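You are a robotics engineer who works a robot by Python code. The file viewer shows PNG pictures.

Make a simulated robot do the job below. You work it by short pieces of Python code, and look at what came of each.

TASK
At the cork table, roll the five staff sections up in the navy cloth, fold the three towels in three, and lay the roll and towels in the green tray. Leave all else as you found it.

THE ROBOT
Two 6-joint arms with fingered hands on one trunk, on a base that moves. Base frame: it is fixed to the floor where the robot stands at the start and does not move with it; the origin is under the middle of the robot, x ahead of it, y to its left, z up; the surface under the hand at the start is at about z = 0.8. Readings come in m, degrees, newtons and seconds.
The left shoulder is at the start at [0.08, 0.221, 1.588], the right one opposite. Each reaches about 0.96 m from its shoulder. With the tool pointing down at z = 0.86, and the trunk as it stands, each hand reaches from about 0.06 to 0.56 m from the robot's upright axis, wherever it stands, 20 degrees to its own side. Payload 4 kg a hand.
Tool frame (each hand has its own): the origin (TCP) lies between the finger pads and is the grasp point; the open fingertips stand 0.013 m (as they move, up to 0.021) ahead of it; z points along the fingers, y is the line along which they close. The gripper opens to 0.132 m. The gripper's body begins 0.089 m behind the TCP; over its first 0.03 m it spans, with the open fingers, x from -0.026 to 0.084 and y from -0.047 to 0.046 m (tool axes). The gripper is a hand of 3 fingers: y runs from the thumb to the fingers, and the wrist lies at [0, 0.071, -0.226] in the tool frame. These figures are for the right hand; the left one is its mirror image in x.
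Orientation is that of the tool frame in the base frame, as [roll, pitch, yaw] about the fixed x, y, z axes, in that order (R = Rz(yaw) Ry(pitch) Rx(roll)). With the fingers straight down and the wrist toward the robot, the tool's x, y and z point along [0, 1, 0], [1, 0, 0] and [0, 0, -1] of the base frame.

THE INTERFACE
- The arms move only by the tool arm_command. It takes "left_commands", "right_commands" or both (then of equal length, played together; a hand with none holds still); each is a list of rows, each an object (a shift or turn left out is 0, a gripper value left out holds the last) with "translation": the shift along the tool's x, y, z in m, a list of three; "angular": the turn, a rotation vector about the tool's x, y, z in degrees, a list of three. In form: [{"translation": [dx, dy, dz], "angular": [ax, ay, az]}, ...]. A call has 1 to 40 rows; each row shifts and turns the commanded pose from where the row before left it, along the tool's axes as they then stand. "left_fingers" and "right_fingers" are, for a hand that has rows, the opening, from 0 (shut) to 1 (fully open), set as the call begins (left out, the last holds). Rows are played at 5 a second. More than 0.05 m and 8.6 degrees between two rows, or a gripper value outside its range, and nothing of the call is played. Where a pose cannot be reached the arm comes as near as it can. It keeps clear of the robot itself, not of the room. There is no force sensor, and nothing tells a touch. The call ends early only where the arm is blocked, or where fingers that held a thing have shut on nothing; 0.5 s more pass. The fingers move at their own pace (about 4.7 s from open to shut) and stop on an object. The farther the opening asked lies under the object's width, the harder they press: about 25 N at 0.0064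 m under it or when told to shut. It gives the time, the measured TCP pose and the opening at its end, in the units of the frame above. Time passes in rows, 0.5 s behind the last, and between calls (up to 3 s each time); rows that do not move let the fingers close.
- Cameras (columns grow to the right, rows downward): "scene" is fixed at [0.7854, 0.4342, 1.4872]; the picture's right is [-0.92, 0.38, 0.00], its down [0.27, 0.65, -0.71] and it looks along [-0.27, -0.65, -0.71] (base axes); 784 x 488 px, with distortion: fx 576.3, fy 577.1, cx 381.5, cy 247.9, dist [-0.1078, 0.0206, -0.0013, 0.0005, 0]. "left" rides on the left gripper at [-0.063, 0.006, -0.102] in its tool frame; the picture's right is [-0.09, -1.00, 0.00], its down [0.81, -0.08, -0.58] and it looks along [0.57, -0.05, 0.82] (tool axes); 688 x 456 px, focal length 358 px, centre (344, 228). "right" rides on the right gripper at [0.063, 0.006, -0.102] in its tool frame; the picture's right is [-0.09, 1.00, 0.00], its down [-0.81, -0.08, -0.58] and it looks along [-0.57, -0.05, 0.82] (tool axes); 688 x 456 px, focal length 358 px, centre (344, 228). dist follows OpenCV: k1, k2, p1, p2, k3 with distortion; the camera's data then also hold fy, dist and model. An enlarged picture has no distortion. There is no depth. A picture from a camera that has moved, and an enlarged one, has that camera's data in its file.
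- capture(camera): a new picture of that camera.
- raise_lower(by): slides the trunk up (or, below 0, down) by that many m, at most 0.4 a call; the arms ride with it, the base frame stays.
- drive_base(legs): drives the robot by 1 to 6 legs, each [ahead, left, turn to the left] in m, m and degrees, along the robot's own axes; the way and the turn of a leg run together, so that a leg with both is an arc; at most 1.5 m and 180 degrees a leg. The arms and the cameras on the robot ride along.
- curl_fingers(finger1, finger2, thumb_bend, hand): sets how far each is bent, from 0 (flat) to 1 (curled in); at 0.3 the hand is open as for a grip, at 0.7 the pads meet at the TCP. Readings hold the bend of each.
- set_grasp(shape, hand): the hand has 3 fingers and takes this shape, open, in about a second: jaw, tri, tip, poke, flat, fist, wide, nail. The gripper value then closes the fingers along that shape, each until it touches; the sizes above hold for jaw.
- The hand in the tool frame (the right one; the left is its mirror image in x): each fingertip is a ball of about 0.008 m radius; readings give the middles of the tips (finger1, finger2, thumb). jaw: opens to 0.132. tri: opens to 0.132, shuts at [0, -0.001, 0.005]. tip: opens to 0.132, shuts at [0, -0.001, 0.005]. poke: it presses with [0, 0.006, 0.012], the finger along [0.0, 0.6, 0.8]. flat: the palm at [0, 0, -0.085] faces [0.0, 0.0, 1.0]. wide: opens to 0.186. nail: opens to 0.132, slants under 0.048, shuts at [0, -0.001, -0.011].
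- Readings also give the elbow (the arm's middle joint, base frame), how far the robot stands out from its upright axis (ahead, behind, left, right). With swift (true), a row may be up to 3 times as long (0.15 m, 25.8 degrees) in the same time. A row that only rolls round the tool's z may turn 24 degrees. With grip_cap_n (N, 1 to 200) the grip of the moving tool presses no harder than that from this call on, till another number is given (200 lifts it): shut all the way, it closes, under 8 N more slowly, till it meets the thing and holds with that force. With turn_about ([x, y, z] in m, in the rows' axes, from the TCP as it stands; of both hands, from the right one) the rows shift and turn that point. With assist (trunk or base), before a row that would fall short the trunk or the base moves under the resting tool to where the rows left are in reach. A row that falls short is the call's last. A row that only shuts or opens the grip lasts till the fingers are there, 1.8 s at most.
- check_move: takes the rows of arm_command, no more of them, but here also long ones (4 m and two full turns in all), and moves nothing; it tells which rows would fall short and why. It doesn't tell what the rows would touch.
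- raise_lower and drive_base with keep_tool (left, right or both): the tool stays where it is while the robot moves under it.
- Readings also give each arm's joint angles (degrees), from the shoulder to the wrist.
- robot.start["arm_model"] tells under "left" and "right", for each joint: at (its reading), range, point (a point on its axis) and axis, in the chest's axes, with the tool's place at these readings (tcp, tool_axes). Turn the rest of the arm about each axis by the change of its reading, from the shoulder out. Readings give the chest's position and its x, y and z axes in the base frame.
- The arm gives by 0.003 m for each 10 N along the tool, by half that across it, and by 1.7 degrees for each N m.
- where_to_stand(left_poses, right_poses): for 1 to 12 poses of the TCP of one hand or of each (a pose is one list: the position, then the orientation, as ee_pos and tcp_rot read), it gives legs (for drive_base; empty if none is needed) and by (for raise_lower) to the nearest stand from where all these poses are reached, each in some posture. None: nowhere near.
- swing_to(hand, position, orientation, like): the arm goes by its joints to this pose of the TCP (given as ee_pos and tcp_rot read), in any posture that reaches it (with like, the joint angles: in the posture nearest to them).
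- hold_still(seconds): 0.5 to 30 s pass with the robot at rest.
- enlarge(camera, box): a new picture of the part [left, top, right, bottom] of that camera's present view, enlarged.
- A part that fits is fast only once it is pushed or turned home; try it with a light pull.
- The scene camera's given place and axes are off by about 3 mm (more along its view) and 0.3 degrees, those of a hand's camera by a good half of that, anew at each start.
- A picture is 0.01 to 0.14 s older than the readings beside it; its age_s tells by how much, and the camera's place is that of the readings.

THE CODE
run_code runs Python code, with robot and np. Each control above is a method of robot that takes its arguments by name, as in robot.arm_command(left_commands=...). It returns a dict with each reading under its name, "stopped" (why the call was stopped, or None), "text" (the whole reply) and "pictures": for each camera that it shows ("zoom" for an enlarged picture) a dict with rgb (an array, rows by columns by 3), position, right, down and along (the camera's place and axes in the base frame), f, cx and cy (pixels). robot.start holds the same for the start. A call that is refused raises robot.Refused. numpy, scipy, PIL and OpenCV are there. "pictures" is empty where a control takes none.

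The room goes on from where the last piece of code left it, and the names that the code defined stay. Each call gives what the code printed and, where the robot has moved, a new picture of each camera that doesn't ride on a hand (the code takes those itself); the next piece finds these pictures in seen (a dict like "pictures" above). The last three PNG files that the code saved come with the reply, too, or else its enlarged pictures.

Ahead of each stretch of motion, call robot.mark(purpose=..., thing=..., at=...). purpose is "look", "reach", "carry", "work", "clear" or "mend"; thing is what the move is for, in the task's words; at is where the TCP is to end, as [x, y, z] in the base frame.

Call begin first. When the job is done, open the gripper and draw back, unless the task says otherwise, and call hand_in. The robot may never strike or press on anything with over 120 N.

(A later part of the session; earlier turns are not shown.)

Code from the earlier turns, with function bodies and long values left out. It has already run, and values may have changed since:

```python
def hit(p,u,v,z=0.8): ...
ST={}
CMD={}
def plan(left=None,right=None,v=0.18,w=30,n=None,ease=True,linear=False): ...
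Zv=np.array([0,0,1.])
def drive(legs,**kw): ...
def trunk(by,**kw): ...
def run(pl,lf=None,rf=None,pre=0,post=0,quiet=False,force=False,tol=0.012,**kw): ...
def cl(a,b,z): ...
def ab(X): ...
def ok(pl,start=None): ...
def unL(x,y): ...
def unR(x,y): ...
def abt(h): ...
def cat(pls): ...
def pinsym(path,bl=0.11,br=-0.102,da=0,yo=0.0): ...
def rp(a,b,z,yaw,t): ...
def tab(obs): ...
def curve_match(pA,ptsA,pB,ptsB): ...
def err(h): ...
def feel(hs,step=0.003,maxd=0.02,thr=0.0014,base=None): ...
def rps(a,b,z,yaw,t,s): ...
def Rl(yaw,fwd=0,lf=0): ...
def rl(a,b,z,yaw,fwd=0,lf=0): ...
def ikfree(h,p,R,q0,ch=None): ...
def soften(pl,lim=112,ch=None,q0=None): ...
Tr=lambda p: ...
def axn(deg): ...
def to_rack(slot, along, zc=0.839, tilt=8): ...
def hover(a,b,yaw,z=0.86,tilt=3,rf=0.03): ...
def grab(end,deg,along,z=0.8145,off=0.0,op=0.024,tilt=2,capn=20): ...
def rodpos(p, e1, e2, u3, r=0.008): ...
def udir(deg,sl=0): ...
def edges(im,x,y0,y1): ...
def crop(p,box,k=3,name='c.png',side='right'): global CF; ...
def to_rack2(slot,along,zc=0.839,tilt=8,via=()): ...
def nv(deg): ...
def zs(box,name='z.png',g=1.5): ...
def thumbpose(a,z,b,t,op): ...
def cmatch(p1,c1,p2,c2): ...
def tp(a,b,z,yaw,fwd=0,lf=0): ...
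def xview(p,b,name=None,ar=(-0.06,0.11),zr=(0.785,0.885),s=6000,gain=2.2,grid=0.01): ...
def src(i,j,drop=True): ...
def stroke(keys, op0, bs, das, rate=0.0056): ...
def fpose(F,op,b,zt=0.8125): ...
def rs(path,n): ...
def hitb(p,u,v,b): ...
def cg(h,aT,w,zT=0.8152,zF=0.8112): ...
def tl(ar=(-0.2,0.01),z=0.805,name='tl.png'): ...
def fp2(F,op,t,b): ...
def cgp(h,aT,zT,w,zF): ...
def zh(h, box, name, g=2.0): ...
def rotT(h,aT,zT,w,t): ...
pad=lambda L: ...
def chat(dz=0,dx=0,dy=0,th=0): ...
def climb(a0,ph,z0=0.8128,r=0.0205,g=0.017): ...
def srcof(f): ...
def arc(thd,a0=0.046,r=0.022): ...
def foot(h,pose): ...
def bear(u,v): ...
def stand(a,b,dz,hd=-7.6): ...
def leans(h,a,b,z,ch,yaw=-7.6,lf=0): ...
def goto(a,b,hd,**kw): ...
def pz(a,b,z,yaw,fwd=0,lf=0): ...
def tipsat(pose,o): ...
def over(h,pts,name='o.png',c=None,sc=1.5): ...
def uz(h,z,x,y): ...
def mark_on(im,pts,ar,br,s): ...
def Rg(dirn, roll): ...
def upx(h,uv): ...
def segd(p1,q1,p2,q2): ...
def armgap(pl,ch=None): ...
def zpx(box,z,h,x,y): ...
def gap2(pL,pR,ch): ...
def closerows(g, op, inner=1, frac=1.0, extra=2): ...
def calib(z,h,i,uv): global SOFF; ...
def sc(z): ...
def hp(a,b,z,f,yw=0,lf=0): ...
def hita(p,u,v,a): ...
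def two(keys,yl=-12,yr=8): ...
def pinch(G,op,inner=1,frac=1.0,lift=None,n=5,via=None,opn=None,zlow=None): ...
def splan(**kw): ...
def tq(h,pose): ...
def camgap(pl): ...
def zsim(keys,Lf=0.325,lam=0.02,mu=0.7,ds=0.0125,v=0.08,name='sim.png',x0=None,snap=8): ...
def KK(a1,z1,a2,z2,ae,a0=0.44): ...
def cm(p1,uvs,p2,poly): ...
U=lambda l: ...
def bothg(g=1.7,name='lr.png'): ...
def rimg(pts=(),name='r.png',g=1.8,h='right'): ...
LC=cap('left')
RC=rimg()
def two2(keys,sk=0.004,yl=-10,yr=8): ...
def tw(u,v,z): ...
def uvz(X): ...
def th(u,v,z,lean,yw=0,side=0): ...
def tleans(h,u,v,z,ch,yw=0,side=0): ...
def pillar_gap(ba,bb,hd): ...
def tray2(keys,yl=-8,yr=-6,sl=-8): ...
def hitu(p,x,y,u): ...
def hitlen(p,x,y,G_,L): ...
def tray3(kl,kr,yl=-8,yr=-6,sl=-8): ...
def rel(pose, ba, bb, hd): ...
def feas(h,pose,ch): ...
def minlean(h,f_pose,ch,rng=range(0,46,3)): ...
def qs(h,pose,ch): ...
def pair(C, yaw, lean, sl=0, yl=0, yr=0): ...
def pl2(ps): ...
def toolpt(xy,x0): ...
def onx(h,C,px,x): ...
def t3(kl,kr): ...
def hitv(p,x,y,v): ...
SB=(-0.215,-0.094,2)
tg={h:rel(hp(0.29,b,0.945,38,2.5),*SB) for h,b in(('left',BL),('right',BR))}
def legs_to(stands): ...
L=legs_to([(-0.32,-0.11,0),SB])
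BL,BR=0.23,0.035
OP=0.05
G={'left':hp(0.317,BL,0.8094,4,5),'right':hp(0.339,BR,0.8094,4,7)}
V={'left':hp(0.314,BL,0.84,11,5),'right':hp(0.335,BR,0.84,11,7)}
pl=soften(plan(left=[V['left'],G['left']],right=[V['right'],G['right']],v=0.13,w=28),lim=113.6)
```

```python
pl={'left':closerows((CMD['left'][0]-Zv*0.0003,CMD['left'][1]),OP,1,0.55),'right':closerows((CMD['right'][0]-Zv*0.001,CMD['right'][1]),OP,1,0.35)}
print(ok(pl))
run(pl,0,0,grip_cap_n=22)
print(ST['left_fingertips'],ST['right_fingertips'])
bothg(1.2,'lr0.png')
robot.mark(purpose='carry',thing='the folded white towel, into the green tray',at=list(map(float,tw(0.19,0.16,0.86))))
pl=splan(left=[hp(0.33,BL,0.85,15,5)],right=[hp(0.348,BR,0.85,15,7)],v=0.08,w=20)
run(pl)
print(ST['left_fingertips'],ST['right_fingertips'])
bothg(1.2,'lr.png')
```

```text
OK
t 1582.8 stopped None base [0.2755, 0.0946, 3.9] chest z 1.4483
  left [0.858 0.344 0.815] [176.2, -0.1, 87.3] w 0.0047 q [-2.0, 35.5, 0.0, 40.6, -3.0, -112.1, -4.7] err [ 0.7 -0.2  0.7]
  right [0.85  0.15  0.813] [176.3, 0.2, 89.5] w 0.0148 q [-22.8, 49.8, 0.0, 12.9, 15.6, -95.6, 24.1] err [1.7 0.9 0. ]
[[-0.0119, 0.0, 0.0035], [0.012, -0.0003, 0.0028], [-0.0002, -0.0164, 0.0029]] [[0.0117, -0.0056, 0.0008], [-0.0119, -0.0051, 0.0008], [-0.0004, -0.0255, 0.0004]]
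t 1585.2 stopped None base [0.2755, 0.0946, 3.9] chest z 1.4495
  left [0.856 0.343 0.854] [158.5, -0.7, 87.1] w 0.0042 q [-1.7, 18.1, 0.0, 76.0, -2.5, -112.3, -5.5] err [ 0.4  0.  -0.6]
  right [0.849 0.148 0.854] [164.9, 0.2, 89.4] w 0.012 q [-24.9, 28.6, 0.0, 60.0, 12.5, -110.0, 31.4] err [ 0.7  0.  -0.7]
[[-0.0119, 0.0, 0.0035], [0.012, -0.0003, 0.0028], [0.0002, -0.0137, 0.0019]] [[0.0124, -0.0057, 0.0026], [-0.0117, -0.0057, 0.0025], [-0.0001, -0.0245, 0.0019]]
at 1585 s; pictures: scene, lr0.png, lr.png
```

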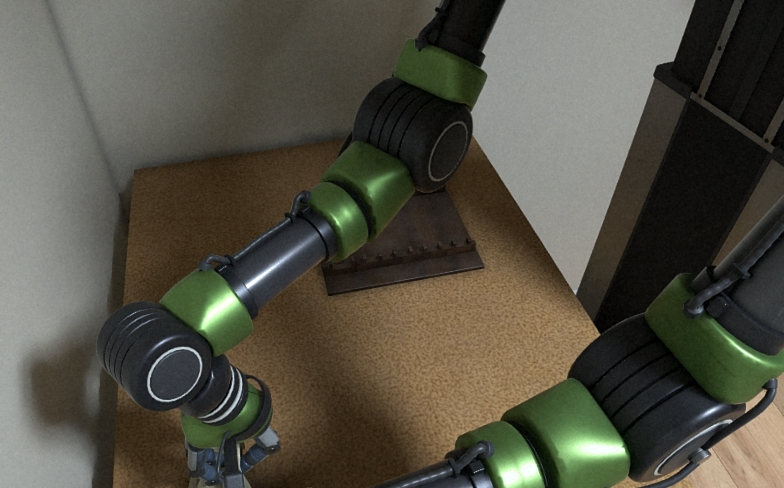

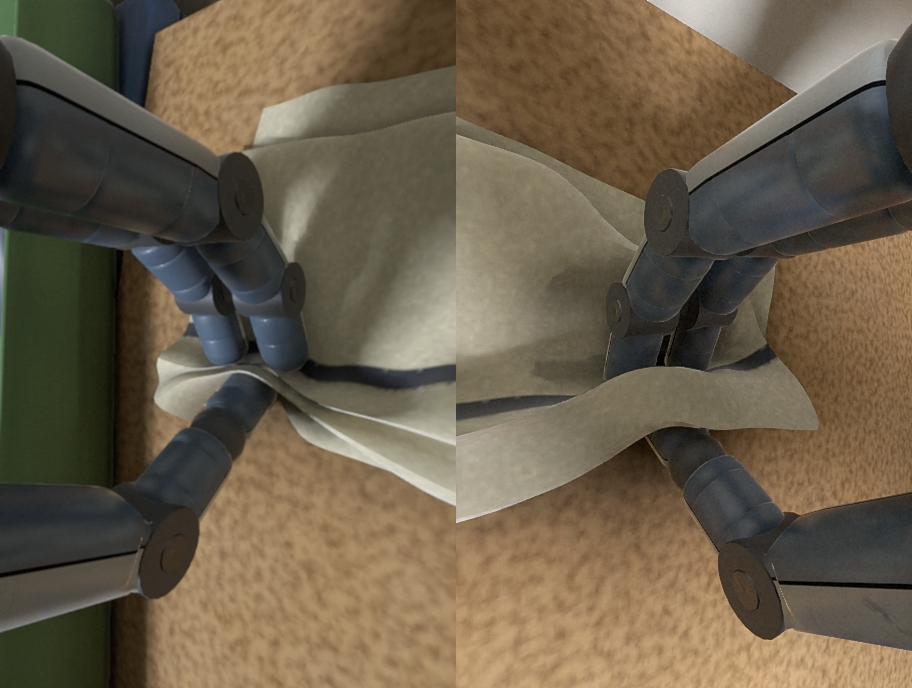

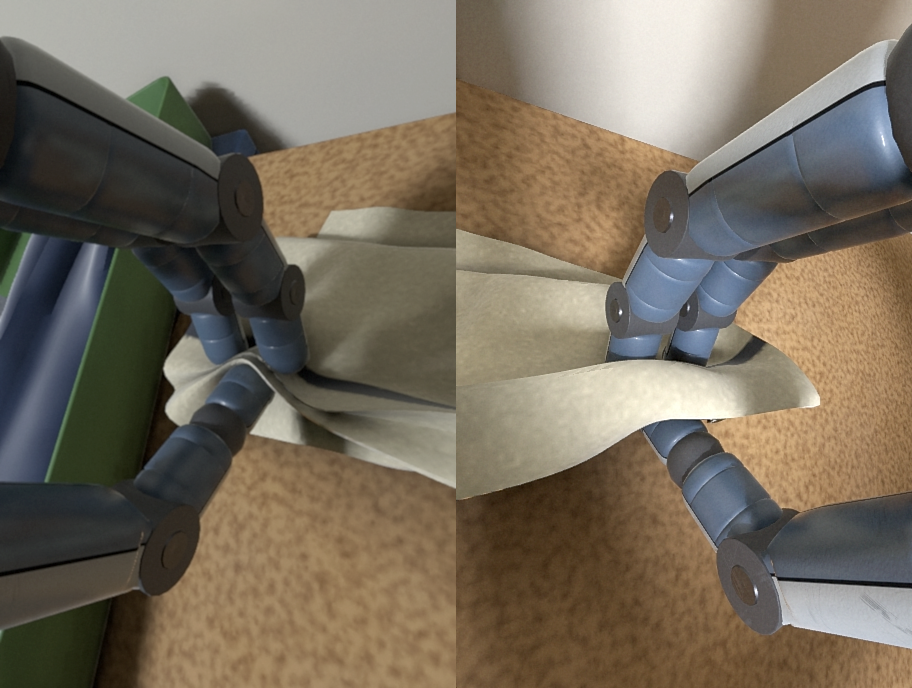

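```python
ZL=zh('left',(150,320,456,520),'zl.png',1.3);ZR=zh('right',(600,340,830,480),'zr.png',1.3)
for z in(0.805,0.82,0.835): print([ab(hit(LC,*unL(*p),z)).round(3).tolist() for p in[(253,433),(300,444),(350,455),(400,470),(330,210),(320,237)]])
```

```text
[[0.302, 0.245, 0.805], [0.305, 0.222, 0.805], [0.307, 0.202, 0.805], [0.308, 0.184, 0.805], [0.422, 0.244, 0.805], [0.406, 0.245, 0.805]]
[[0.302, 0.236, 0.82], [0.304, 0.216, 0.82], [0.307, 0.198, 0.82], [0.307, 0.182, 0.82], [0.41, 0.236, 0.82], [0.395, 0.236, 0.82]]
[[0.302, 0.228, 0.835], [0.304, 0.21, 0.835], [0.306, 0.194, 0.835], [0.307, 0.18, 0.835], [0.397, 0.228, 0.835], [0.384, 0.228, 0.835]]
at 1585 s; pictures: zl.png, zr.png
```

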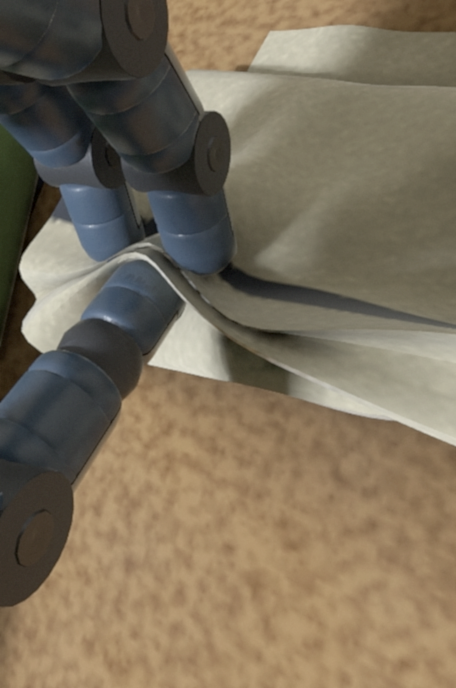

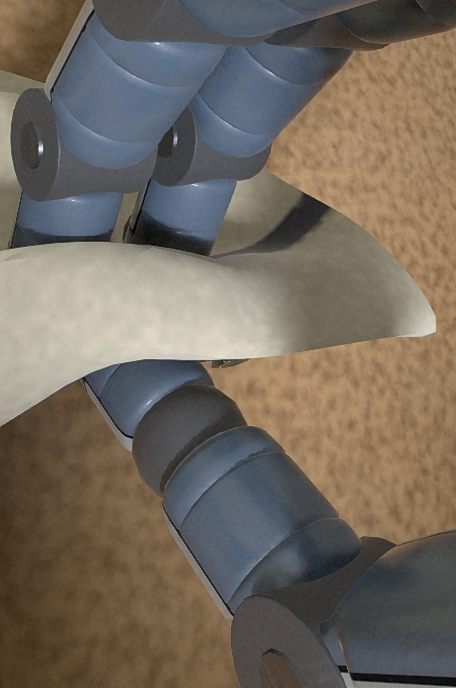

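```python
robot.mark(purpose='mend',thing='the folded white towel (left grip missed the lower fold)',at=list(map(float,cl(0.33,0.222,0.813))))
OP=0.056
pl=splan(left=[hp(0.328,0.228,0.822,9,5)],n=4,lim=113.6);run(pl,quiet=True)
ps=[hp(0.328+0.002*k/10,0.228-0.007*k/10,0.822+0.012*min(1,k/5),9+2*k/10,5) for k in range(1,11)]
pl=soften({'left':ps},lim=113.6)
print([ab(t).round(4) for t in tipsat(pl['left'][-1],OP)])
run(pl,lf=OP)
bothg(1.2,'lr.png');ZL=zh('left',(130,300,456,540),'zl.png',1.3)
```

```text
[array([0.364, 0.236, 0.843]), array([0.366, 0.212, 0.843]), array([0.295, 0.218, 0.826])]
t 1589.1 stopped None base [0.2755, 0.0946, 3.9] chest z 1.4495
  left [0.856 0.335 0.838] [165.4, -0.5, 87.4] w 0.0555 q [-2.8, 23.3, 0.0, 65.7, -2.2, -114.1, -4.0] err [ 0.9  0.7 -0.7]
  right [0.848 0.147 0.854] [164.9, 0.2, 89.4] w 0.012 q [-24.8, 28.5, 0.0, 60.1, 12.4, -110.1, 31.3] err [ 0.5 -0.9 -1. ]
at 1589 s; pictures: scene, lr.png, zl.png
```

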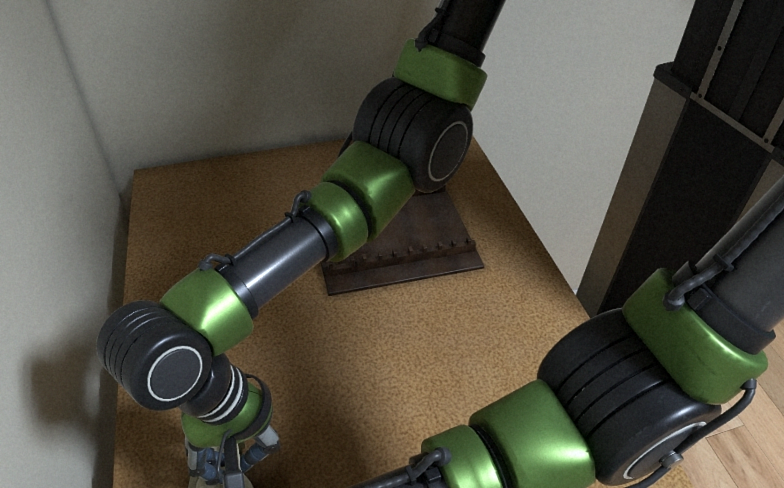

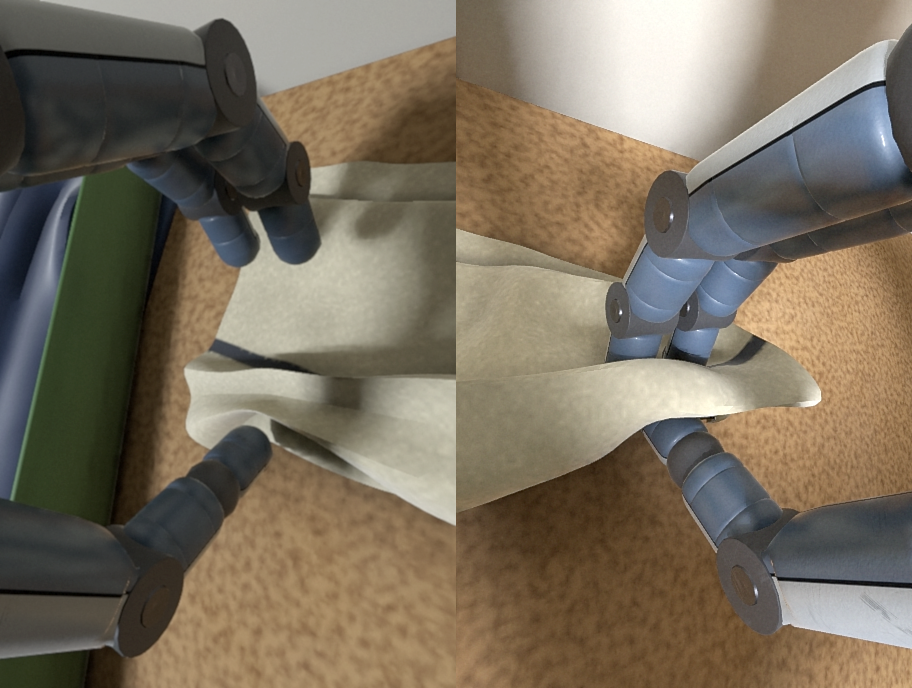

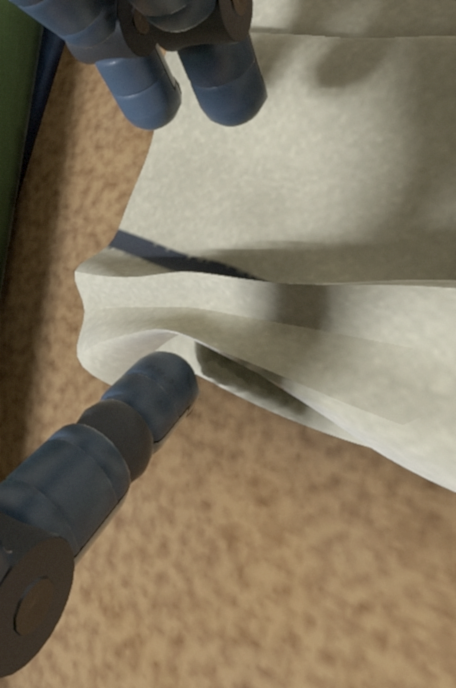

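```python
E=[ab(hit(LC,*unL(*p),0.804)).round(4) for p in[(272,444),(320,467),(370,486)]];print(E)
BL=0.223;OP=0.048
ae=np.interp(BL-0.003,[e[1] for e in E[::-1]],[e[0] for e in E[::-1]])
g=hp(ae-0.0095+0.032,BL,0.8088,5.5,5);print(ae,qs('left',g,None),[ab(t).round(4) for t in tipsat(g,OP)])
pl=soften(plan(left=[hp(ae-0.0095+0.033,BL,0.82,9,5),g],n=5),lim=114.2)
print(ok(pl),[np.round(min(t[2] for t in tipsat(p,OP)),4) for p in pl['left']],camgap({'left':pl['left'],'right':[CMD['right']]*5}))
run(pl,lf=OP)
print(abt('left'))
bothg(1.2,'lr0.png')
```

```text
[array([0.297, 0.22 , 0.804]), array([0.296, 0.199, 0.804]), array([0.296, 0.181, 0.804])]
0.2973 (47, np.float64(-113.3), np.float64(0.0)) [array([0.35 , 0.238, 0.812]), array([0.353, 0.214, 0.812]), array([0.288, 0.22 , 0.807])]
OK [np.float64(0.8257), np.float64(0.8213), np.float64(0.8147), np.float64(0.809), np.float64(0.8067)] [0.064 0.067 0.071 0.074 0.076]
t 1590.6 stopped None base [0.2755, 0.0946, 3.9] chest z 1.4497
  left [0.847 0.338 0.817] [175.0, -0.2, 87.3] w 0.0473 q [-2.6, 31.1, 0.0, 48.5, -2.7, -114.4, -4.1] err [1.1 0.3 2.8]
  right [0.848 0.147 0.854] [164.9, 0.2, 89.4] w 0.012 q [-24.8, 28.5, 0.0, 60.0, 12.4, -110.0, 31.3] err [-0.1 -1.1 -0.8]
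[[0.353, 0.2149, 0.8152], [0.3514, 0.2382, 0.8149], [0.2888, 0.2208, 0.81]]
at 1591 s; pictures: scene, lr0.png
```

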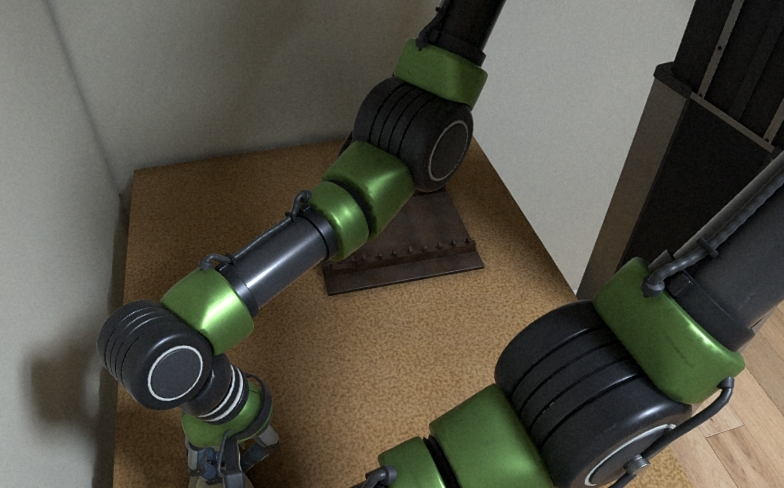

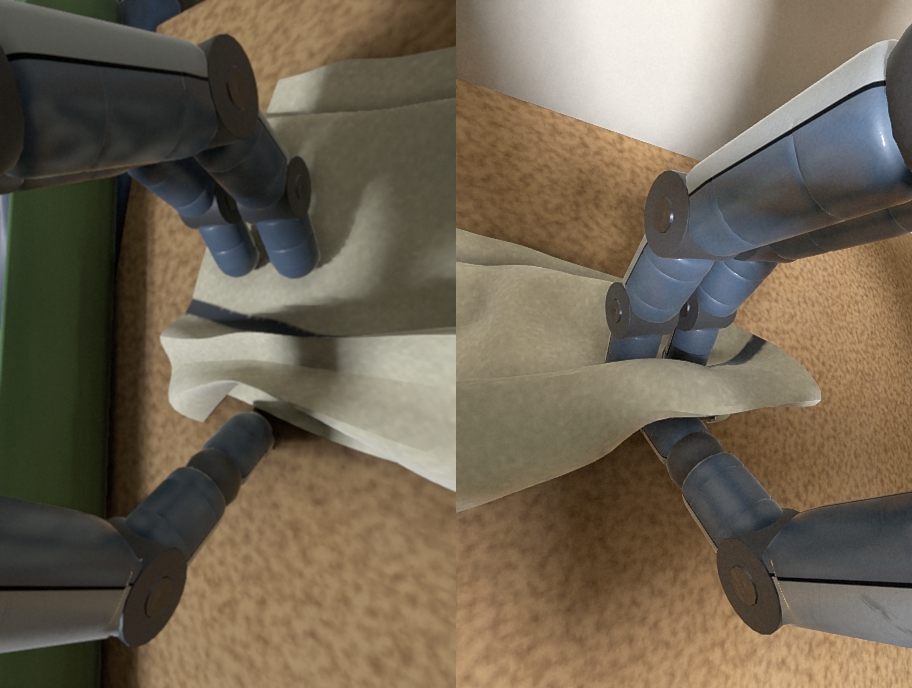

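```python
rows=closerows(CMD['left'],OP,1,0.6)
rows=[(p-Zv*0.0012*min(1,(k+1)/3),R) for k,(p,R) in enumerate(rows)]
run({'left':rows},lf=0,grip_cap_n=22)
print(ST['left_fingertips'],abt('left'))
bothg(1.2,'lr0.png')
robot.mark(purpose='carry',thing='the folded white towel, into the green tray',at=list(map(float,tw(0.19,0.16,0.86))))
pl=splan(left=[hp(0.338,BL+0.002,0.85,19,5)],v=0.08,w=20)
run(pl)
print(ST['left_fingertips'],ST['right_fingertips'])
bothg(1.2,'lr.png');ZL=zh('left',(130,300,456,540),'zl.png',1.3)
```

```text
t 1593.8 stopped None base [0.2755, 0.0946, 3.9] chest z 1.4495
  left [0.861 0.337 0.814] [175.0, -0.2, 87.4] w 0.0129 q [-2.7, 34.8, 0.0, 41.8, -2.5, -111.3, -3.9] err [0.9 0.3 1.1]
  right [0.849 0.147 0.854] [164.9, 0.2, 89.4] w 0.012 q [-24.8, 28.5, 0.0, 60.1, 12.5, -110.1, 31.3] err [ 0.7 -0.9 -0.8]
[[-0.0119, -0.0093, 0.0002], [0.0116, -0.0099, -0.0006], [0.0004, -0.0249, 0.0015]] [[0.3263, 0.2119, 0.8126], [0.3235, 0.2353, 0.8135], [0.3098, 0.2229, 0.81]]
t 1596.0 stopped None base [0.2755, 0.0946, 3.9] chest z 1.4495
  left [0.864 0.338 0.854] [159.1, -0.3, 87.4] w 0.0114 q [-2.2, 19.9, 0.0, 73.4, -1.8, -112.2, -4.5] err [ 1.   0.8 -0.8]
  right [0.848 0.147 0.854] [164.9, 0.2, 89.4] w 0.012 q [-24.8, 28.5, 0.0, 60.1, 12.5, -110.1, 31.3] err [ 0.5 -0.9 -0.8]
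[[-0.0123, -0.0086, 0.0012], [0.0122, -0.0086, 0.0009], [-0.0002, -0.0225, 0.0003]] [[0.0124, -0.0057, 0.0026], [-0.0117, -0.0057, 0.0025], [-0.0001, -0.0245, 0.0019]]
at 1596 s; pictures: scene, lr0.png, lr.png, zl.png
```

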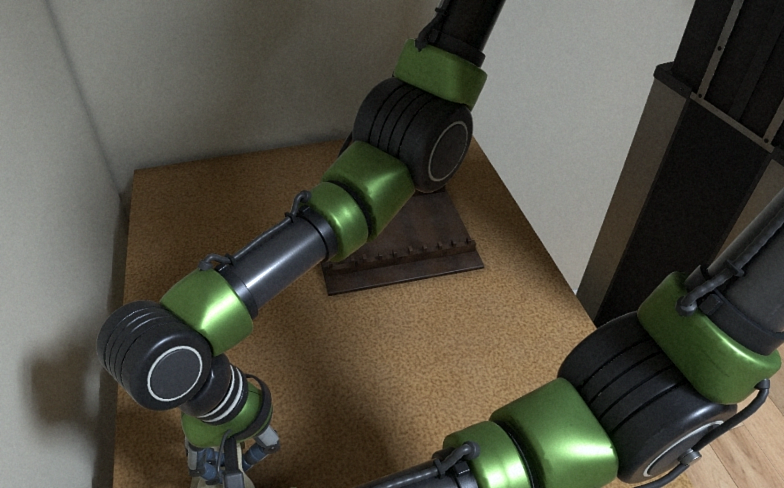

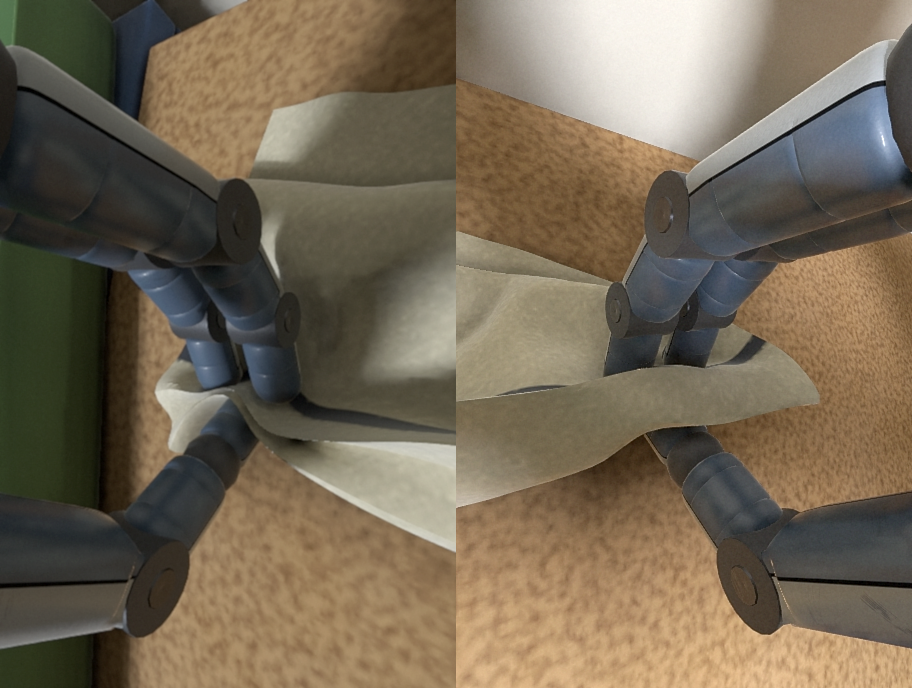

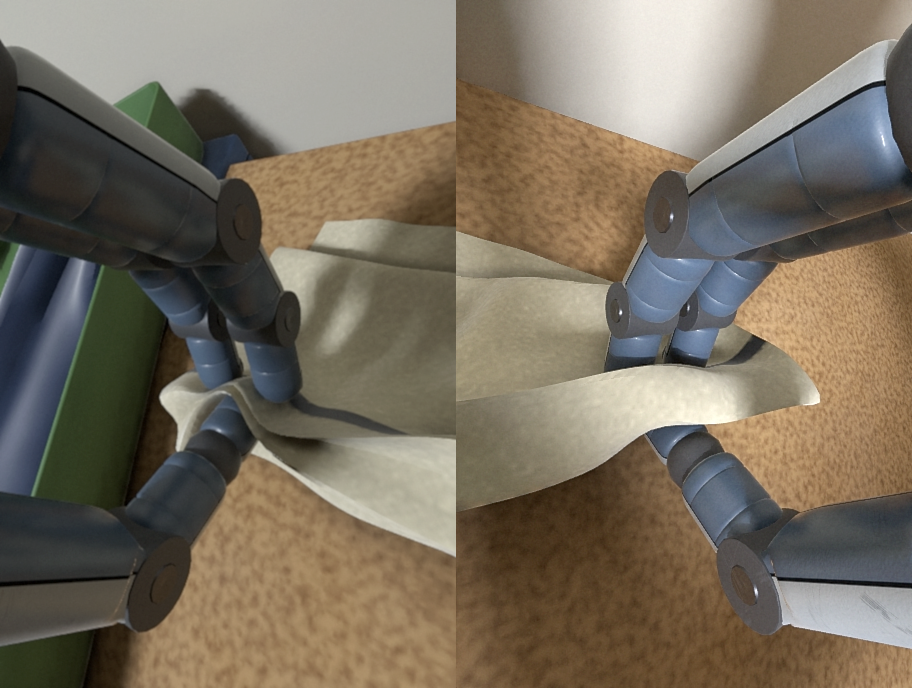

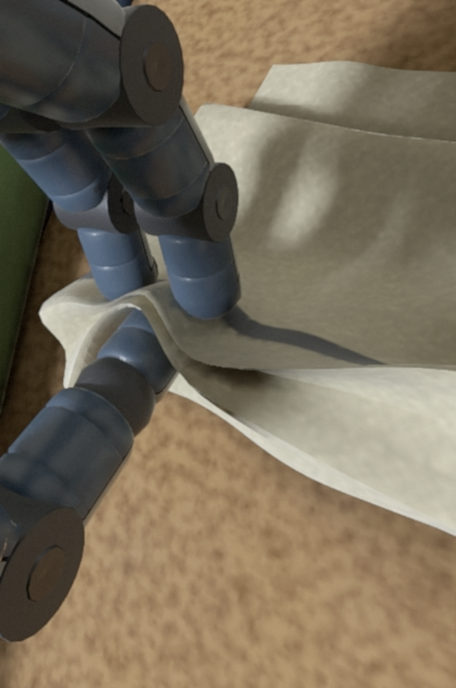

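```python
for z in(0.805,0.82,0.835,0.845): print(z,[ab(hit(ZL,*uz('left',ZL,*p),z)).round(3).tolist() for p in[(170,391),(210,410),(270,452),(330,485),(455,535),(273,67),(205,105)]])
print(abt('left'));print(ab(LC['position']))
ZL2=zh('left',(215,390,335,510),'zl.png',1.3)
Z=zs((160,400,300,488),'z.png',1.5)
```

```text
0.805 [[0.301, 0.237, 0.805], [0.301, 0.223, 0.805], [0.297, 0.202, 0.805], [0.295, 0.186, 0.805], [0.297, 0.159, 0.805], [0.421, 0.24, 0.805], [0.404, 0.262, 0.805]]
0.82 [[0.302, 0.229, 0.82], [0.302, 0.216, 0.82], [0.298, 0.198, 0.82], [0.297, 0.183, 0.82], [0.298, 0.159, 0.82], [0.409, 0.232, 0.82], [0.395, 0.252, 0.82]]
0.835 [[0.303, 0.221, 0.835], [0.303, 0.21, 0.835], [0.3, 0.194, 0.835], [0.299, 0.181, 0.835], [0.3, 0.159, 0.835], [0.398, 0.224, 0.835], [0.385, 0.241, 0.835]]
0.845 [[0.304, 0.216, 0.845], [0.304, 0.205, 0.845], [0.301, 0.191, 0.845], [0.3, 0.179, 0.845], [0.301, 0.159, 0.845], [0.391, 0.218, 0.845], [0.379, 0.234, 0.845]]
[[0.3308, 0.2129, 0.8496], [0.3286, 0.2373, 0.8501], [0.3165, 0.2238, 0.8456]]
[0.312 0.16  0.952]
at 1596 s; pictures: zl.png, z.png
```

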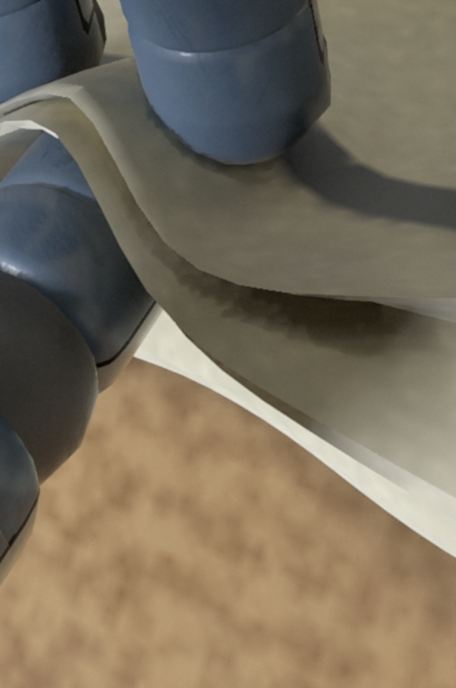

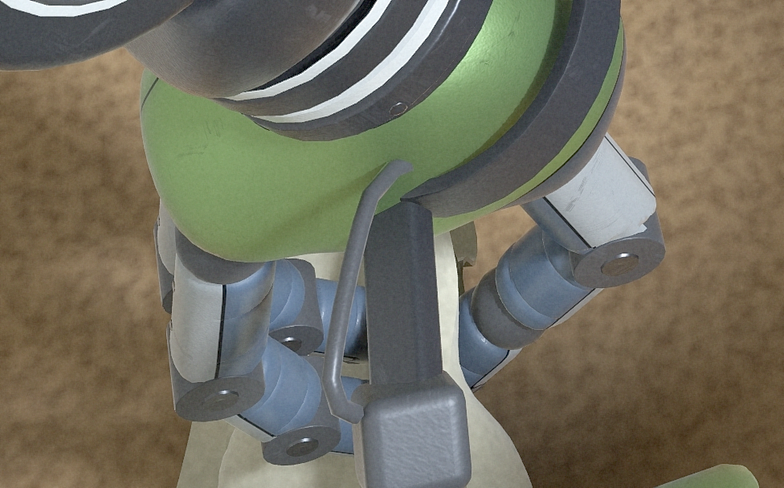

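```python
robot.mark(purpose='mend',thing='the folded white towel (left grip missed the lower fold)',at=list(map(float,cl(0.36,0.22,0.813))))
OP=0.056;BL=0.219
ps=[hp(0.338+0.002*k/10,0.225-0.006*k/10,0.85-0.018*min(1,k/4),19-9*min(1,k/6),5) for k in range(1,11)]
pl=soften({'left':ps},lim=113.6)
print([ab(t).round(4) for t in tipsat(pl['left'][-1],OP)],camgap({'left':pl['left'],'right':[CMD['right']]*10}))
run({'left':pl['left'][:3]},quiet=True)
run({'left':pl['left'][3:]},lf=OP,post=3)
bothg(1.2,'lr.png');ZL=zh('left',(130,300,456,540),'zl.png',1.3)
```

```text
[array([0.374, 0.234, 0.839]), array([0.376, 0.21 , 0.839]), array([0.305, 0.216, 0.826])] [0.065 0.065 0.065 0.066 0.066 0.065 0.065 0.064 0.064 0.063]
t 1599.4 stopped None base [0.2755, 0.0946, 3.9] chest z 1.4495
  left [0.866 0.332 0.836] [168.5, -0.3, 87.5] w 0.0557 q [-3.1, 27.8, 0.0, 58.1, -2.0, -114.2, -3.5] err [ 0.9  0.8 -0.9]
  right [0.848 0.147 0.854] [164.9, 0.2, 89.4] w 0.012 q [-24.8, 28.5, 0.0, 60.2, 12.4, -110.1, 31.4] err [ 0.5 -0.9 -1. ]
at 1599 s; pictures: scene, lr.png, zl.png
```

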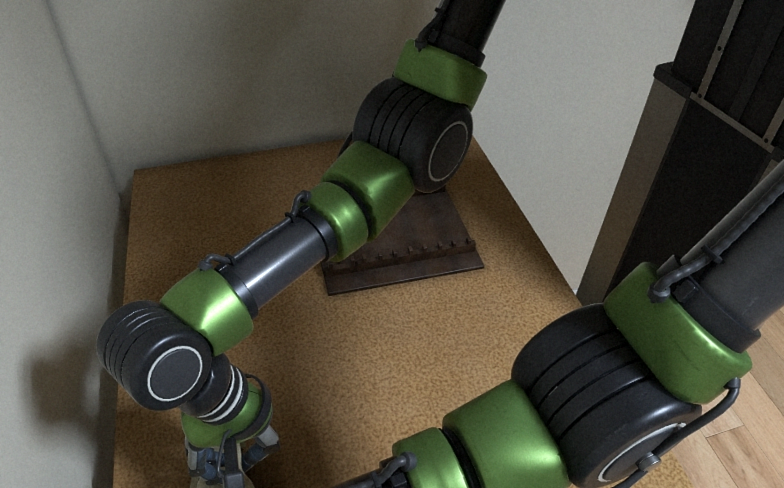

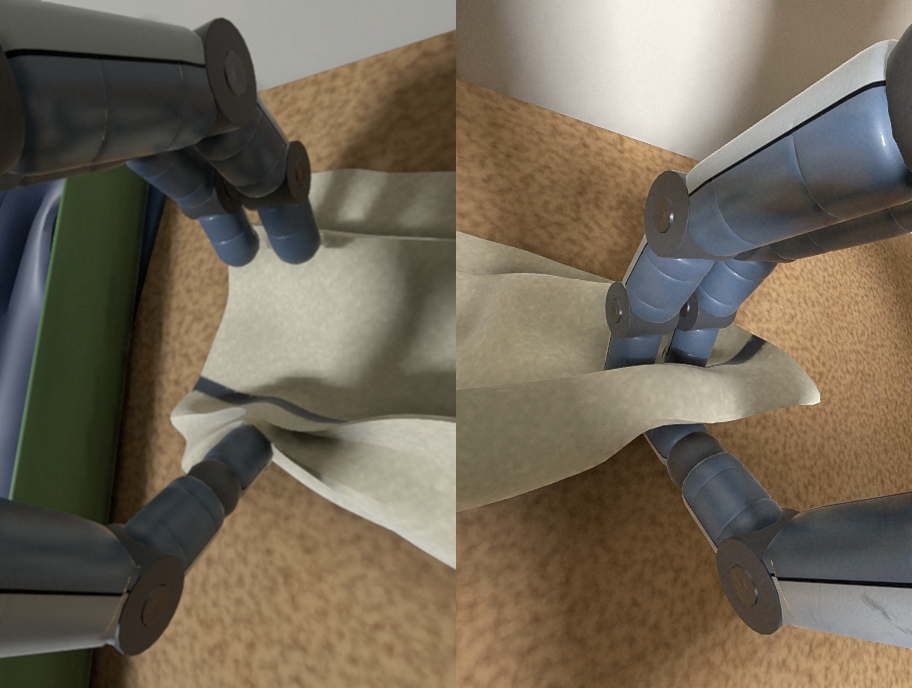

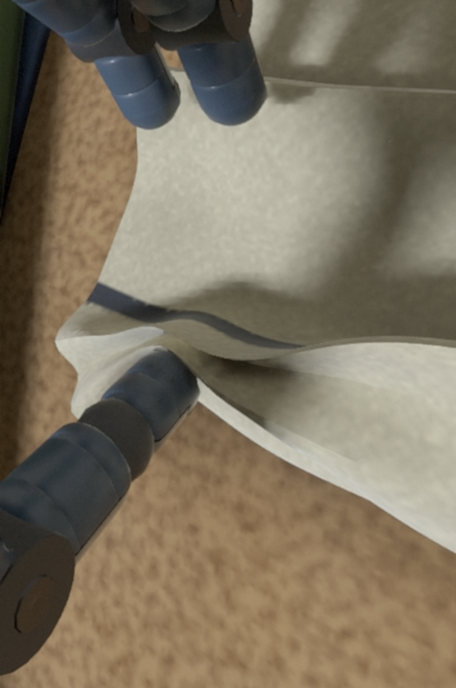

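```python
E=[ab(hit(ZL,*uz('left',ZL,*p),0.804)).round(4) for p in[(197,400),(280,455),(370,498)]];print(E)
ae=np.interp(BL-0.003,[e[1] for e in E[::-1]],[e[0] for e in E[::-1]])
g=hp(ae-0.010+0.036,BL,0.8092,5.5,5);print(ae,qs('left',g,None),[ab(t).round(4) for t in tipsat(g,OP)])
pl=soften(plan(left=[hp(ae-0.010+0.036,BL,0.823,10,5),g],n=5),lim=114.2)
print(ok(pl),[np.round(min(t[2] for t in tipsat(p,OP)),4) for p in pl['left']],camgap({'left':pl['left'],'right':[CMD['right']]*5}))
run(pl,post=1)
print(abt('left'))
bothg(1.2,'lr0.png')
rows=closerows(CMD['left'],OP,1,1.2)
rows=[(p-Zv*0.001*min(1,(k+1)/6),R) for k,(p,R) in enumerate(rows)]
print(ok({'left':rows}))
```

```text
[array([0.3  , 0.216, 0.804]), array([0.295, 0.191, 0.804]), array([0.294, 0.169, 0.804])]
0.29966313725490196 (45, np.float64(-112.5), np.float64(0.0)) [array([0.36 , 0.234, 0.813]), array([0.362, 0.21 , 0.813]), array([0.29 , 0.216, 0.807])]
OK [np.float64(0.8241), np.float64(0.8185), np.float64(0.8126), np.float64(0.8082), np.float64(0.8067)] [0.063 0.065 0.068 0.072 0.073]
t 1600.8 stopped None base [0.2755, 0.0946, 3.9] chest z 1.4496
  left [0.851 0.333 0.817] [175.2, 0.1, 87.4] w 0.0557 q [-2.9, 32.3, 0.0, 46.5, -2.1, -113.7, -3.7] err [0.6 0.2 2.7]
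  right [0.848 0.146 0.854] [164.9, 0.2, 89.4] w 0.012 q [-24.8, 28.5, 0.0, 60.0, 12.4, -110.0, 31.3] err [ 0.1 -1.3 -0.9]
[[0.3633, 0.2099, 0.8152], [0.3612, 0.2349, 0.814], [0.2904, 0.2169, 0.8094]]
OK
at 1601 s; pictures: scene, lr0.png
```

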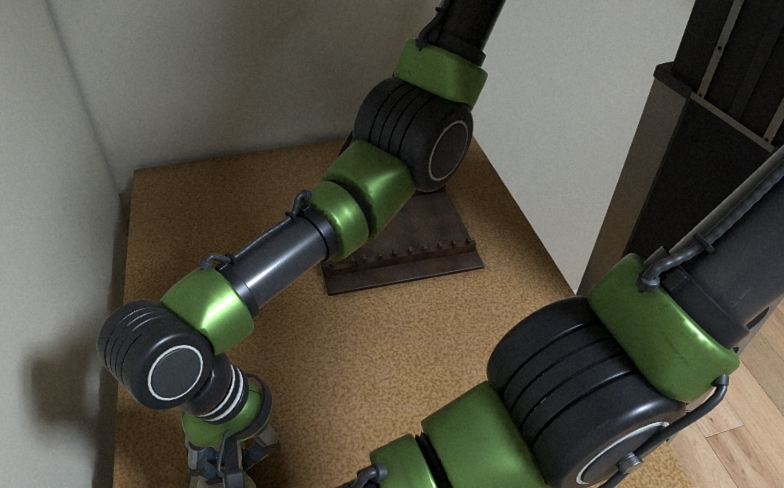

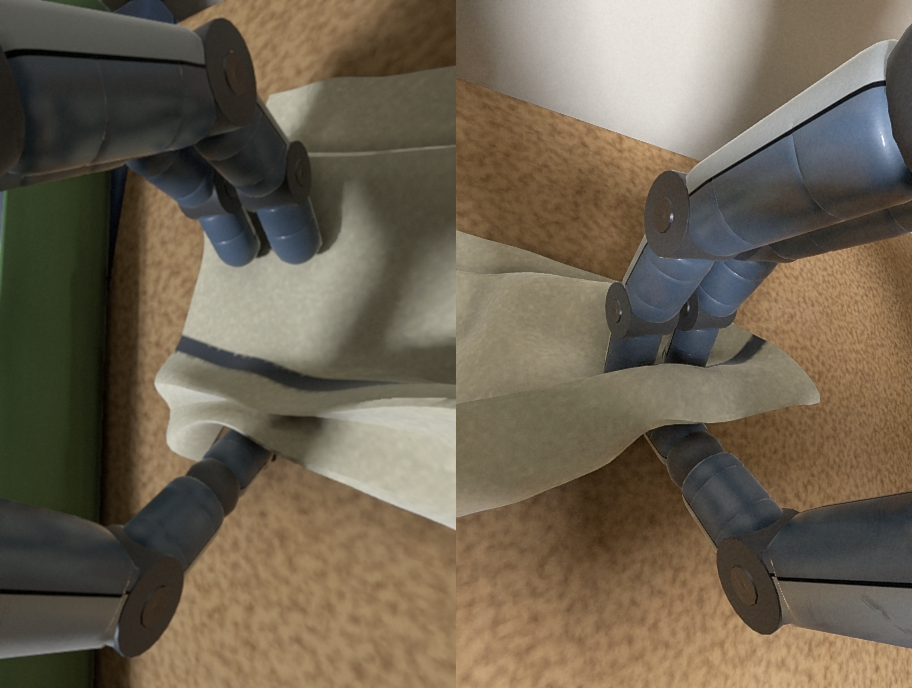

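```python
run({'left':rows},lf=0,grip_cap_n=22)
print(ST['left_fingertips'],abt('left'))
bothg(1.2,'lr0.png')
robot.mark(purpose='carry',thing='the folded white towel, into the green tray',at=list(map(float,tw(0.19,0.16,0.86))))
pl=splan(left=[hp(0.355,BL+0.002,0.85,17,5)],v=0.08,w=20)
run(pl)
print(ST['left_fingertips'],ST['right_fingertips'])
bothg(1.2,'lr.png');ZL=zh('left',(130,300,456,540),'zl.png',1.3)
```

```text
t 1604.0 stopped None base [0.2755, 0.0946, 3.9] chest z 1.4495
  left [0.884 0.332 0.815] [175.6, 0.0, 87.4] w 0.0167 q [-3.2, 45.2, 0.0, 22.5, -1.9, -103.1, -3.0] err [-0.1  0.4  1.6]
  right [0.849 0.147 0.854] [164.9, 0.2, 89.4] w 0.012 q [-24.8, 28.6, 0.0, 60.0, 12.4, -110.1, 31.3] err [ 0.7 -1.  -0.9]
[[-0.0128, -0.0141, -0.0028], [0.0115, -0.0142, -0.0029], [0.0001, -0.0312, 0.0026]] [[0.3453, 0.2083, 0.8165], [0.343, 0.2324, 0.8166], [0.3276, 0.2197, 0.8098]]
t 1605.7 stopped None base [0.2755, 0.0946, 3.9] chest z 1.4495
  left [0.879 0.332 0.854] [161.8, -0.2, 87.6] w 0.0141 q [-2.9, 24.6, 0.0, 66.3, -1.6, -112.6, -3.6] err [ 0.3  0.7 -0.9]
  right [0.848 0.147 0.854] [164.9, 0.2, 89.4] w 0.012 q [-24.8, 28.5, 0.0, 60.1, 12.5, -110.1, 31.3] err [ 0.5 -0.9 -0.9]
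[[-0.0118, -0.0125, -0.0012], [0.0127, -0.0123, -0.0013], [0.0002, -0.0284, 0.0022]] [[0.0124, -0.0057, 0.0026], [-0.0117, -0.0057, 0.0025], [-0.0001, -0.0245, 0.0019]]
at 1607 s; pictures: scene, lr0.png, lr.png, zl.png
```

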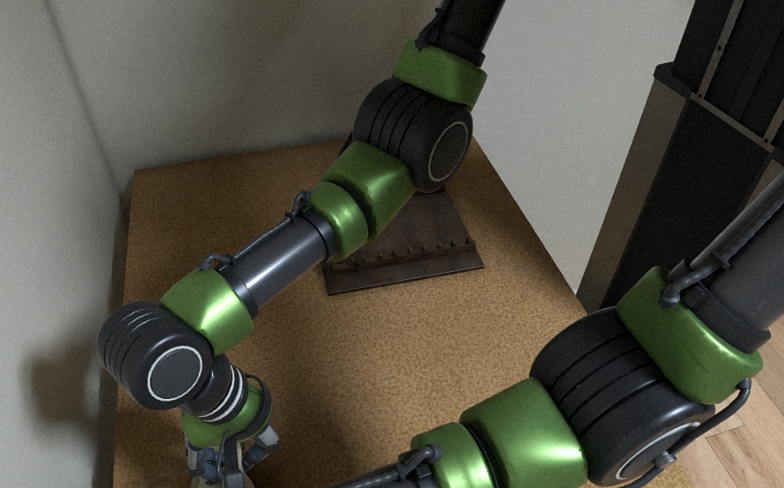

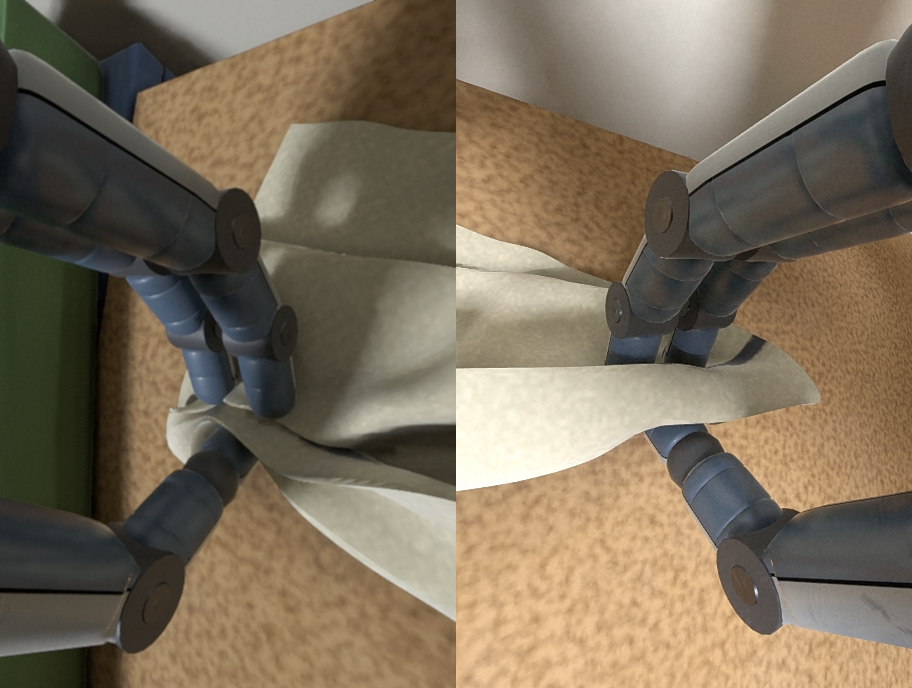

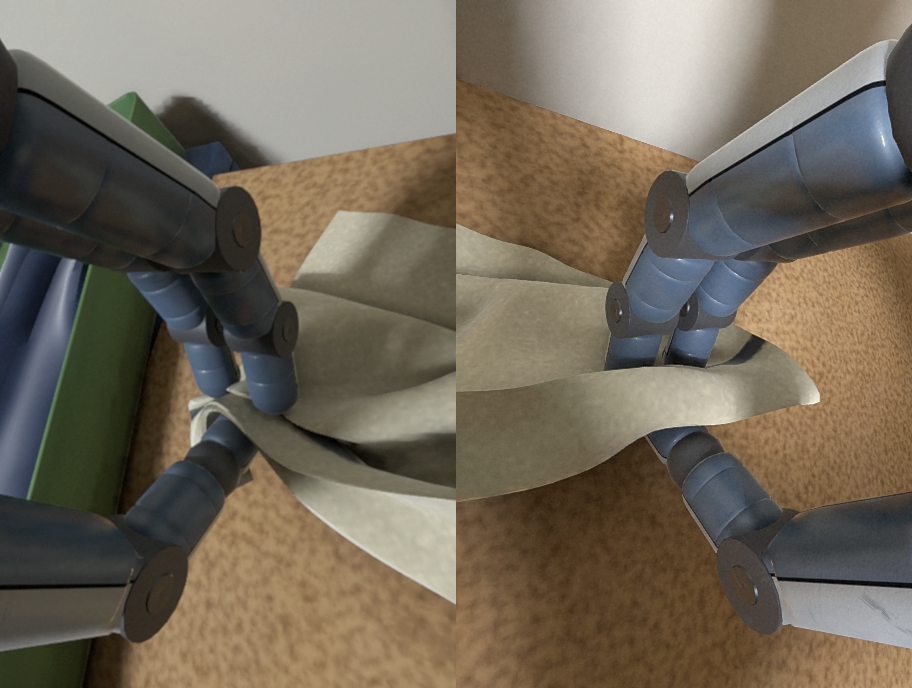

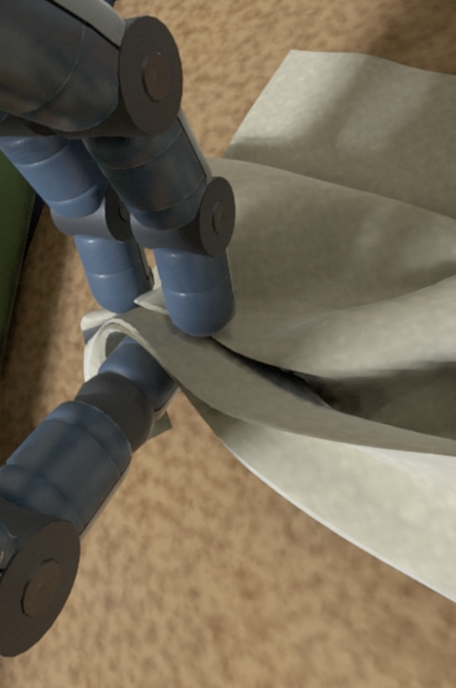

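```python
pl=splan(left=[hp(0.368,0.222,0.91,30,5),hp(0.362,0.226,0.99,44,5),hp(0.345,0.226,1.07,57,5)],right=[hp(0.36,BR,0.91,28,7),hp(0.358,BR,0.99,44,6),hp(0.345,BR-0.002,1.07,57,5)],v=0.11,w=22)
print(ok(pl),armgap(pl),camgap(pl).min())
run(pl)
print(ST['left_fingertips'],ST['right_fingertips'])
bothg(1.3,'lr.png')
Z=zs((80,280,400,488),'z.png',1.4)
```

```text
OK 0.184 0.063
t 1610.5 stopped None base [0.2755, 0.0946, 3.9] chest z 1.4495
  left [0.868 0.338 1.072] [123.3, 0.1, 87.2] w 0.0141 q [-0.5, 6.5, 0.0, 120.3, 1.8, -110.1, -5.1] err [ 0.8  0.1 -0.8]
  right [0.843 0.146 1.072] [122.8, 0.0, 87.5] w 0.0116 q [-36.4, 12.1, 0.0, 112.6, -12.5, -111.3, 36.8] err [ 0.9 -0.5 -1. ]
[[-0.0118, -0.0125, -0.0012], [0.0112, -0.0113, 0.0], [-0.0004, -0.0268, 0.0017]] [[0.0124, -0.0057, 0.0026], [-0.0128, -0.0049, 0.0021], [-0.0001, -0.0245, 0.0019]]
at 1612 s; pictures: scene, lr.png, z.png
```

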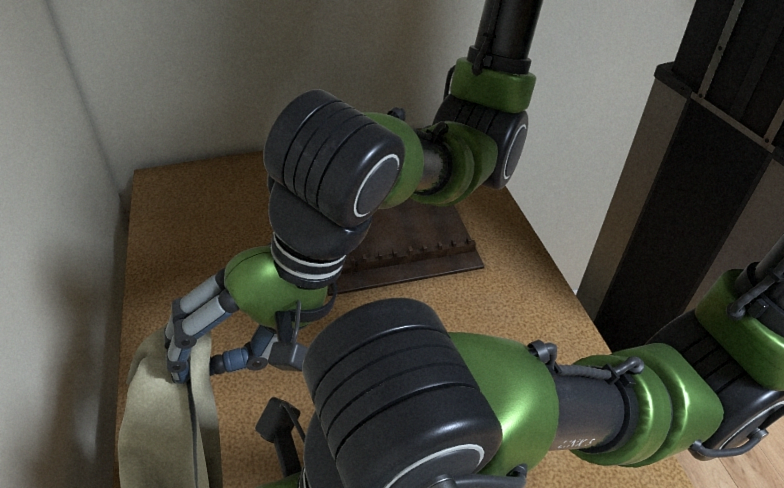

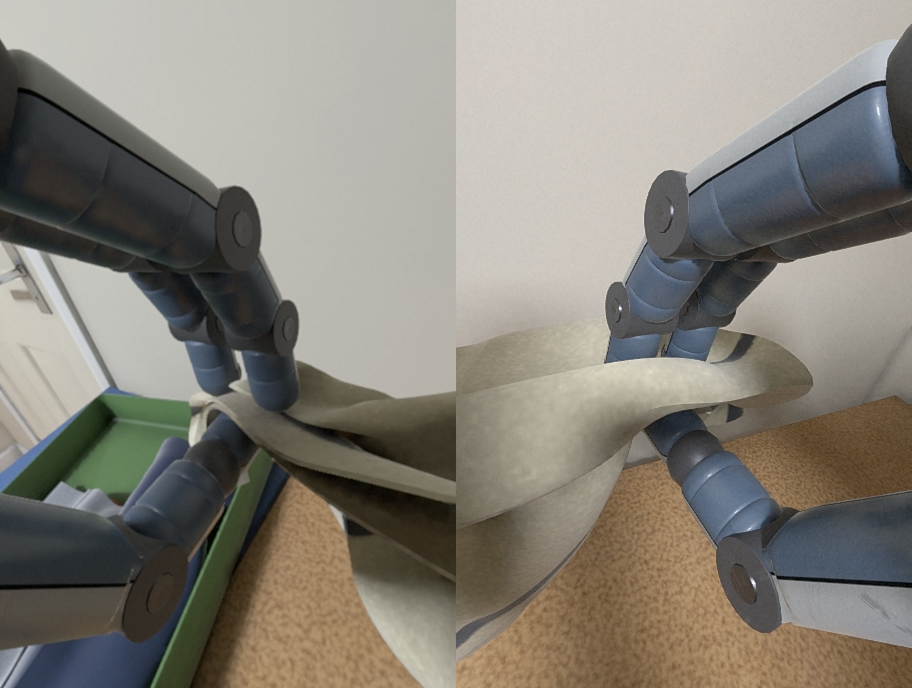

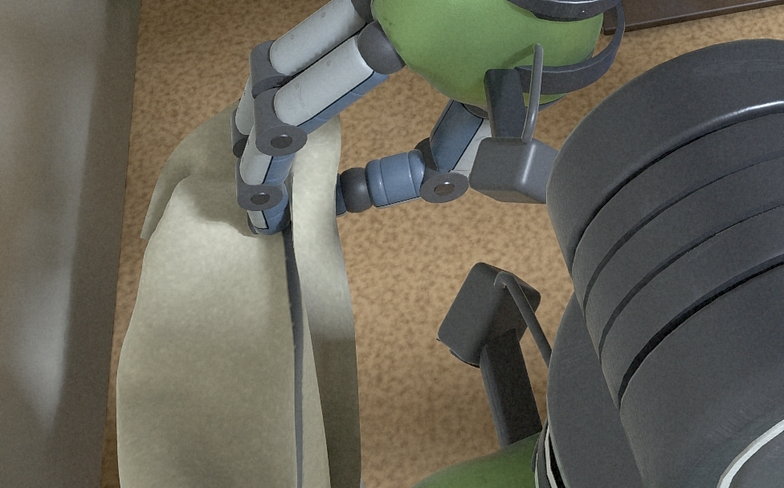

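```python
for a in(0.33,0.35,0.37):
    print(a,[ab(hita(LC,*unL(*p),a)).round(3).tolist() if True else 0 for p in[(330,507),(352,535),(355,585),(420,686)]],[ab(hita(RC,*unR(*p),a)).round(3).tolist() for p in[(625,470),(580,570),(500,650),(462,686)]])
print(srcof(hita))
ZL=zh('left',(230,380,456,688),'zl.png',2.0);ZR=zh('right',(456,380,760,688),'zr.png',1.6)
```

```text
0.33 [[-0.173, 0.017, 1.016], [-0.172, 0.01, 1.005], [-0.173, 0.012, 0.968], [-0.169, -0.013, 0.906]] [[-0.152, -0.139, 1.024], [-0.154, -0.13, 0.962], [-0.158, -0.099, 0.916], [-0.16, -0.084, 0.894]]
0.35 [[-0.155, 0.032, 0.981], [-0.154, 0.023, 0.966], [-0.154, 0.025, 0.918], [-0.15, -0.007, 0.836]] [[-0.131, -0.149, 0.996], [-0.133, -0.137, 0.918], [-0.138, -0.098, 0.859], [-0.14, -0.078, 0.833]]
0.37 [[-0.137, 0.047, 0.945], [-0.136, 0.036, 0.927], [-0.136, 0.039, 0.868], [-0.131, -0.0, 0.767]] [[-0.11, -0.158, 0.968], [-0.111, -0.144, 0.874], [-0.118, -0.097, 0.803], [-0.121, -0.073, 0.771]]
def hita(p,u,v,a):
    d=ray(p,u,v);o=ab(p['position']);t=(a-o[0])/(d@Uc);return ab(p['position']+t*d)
at 1615 s; pictures: zl.png, zr.png
```

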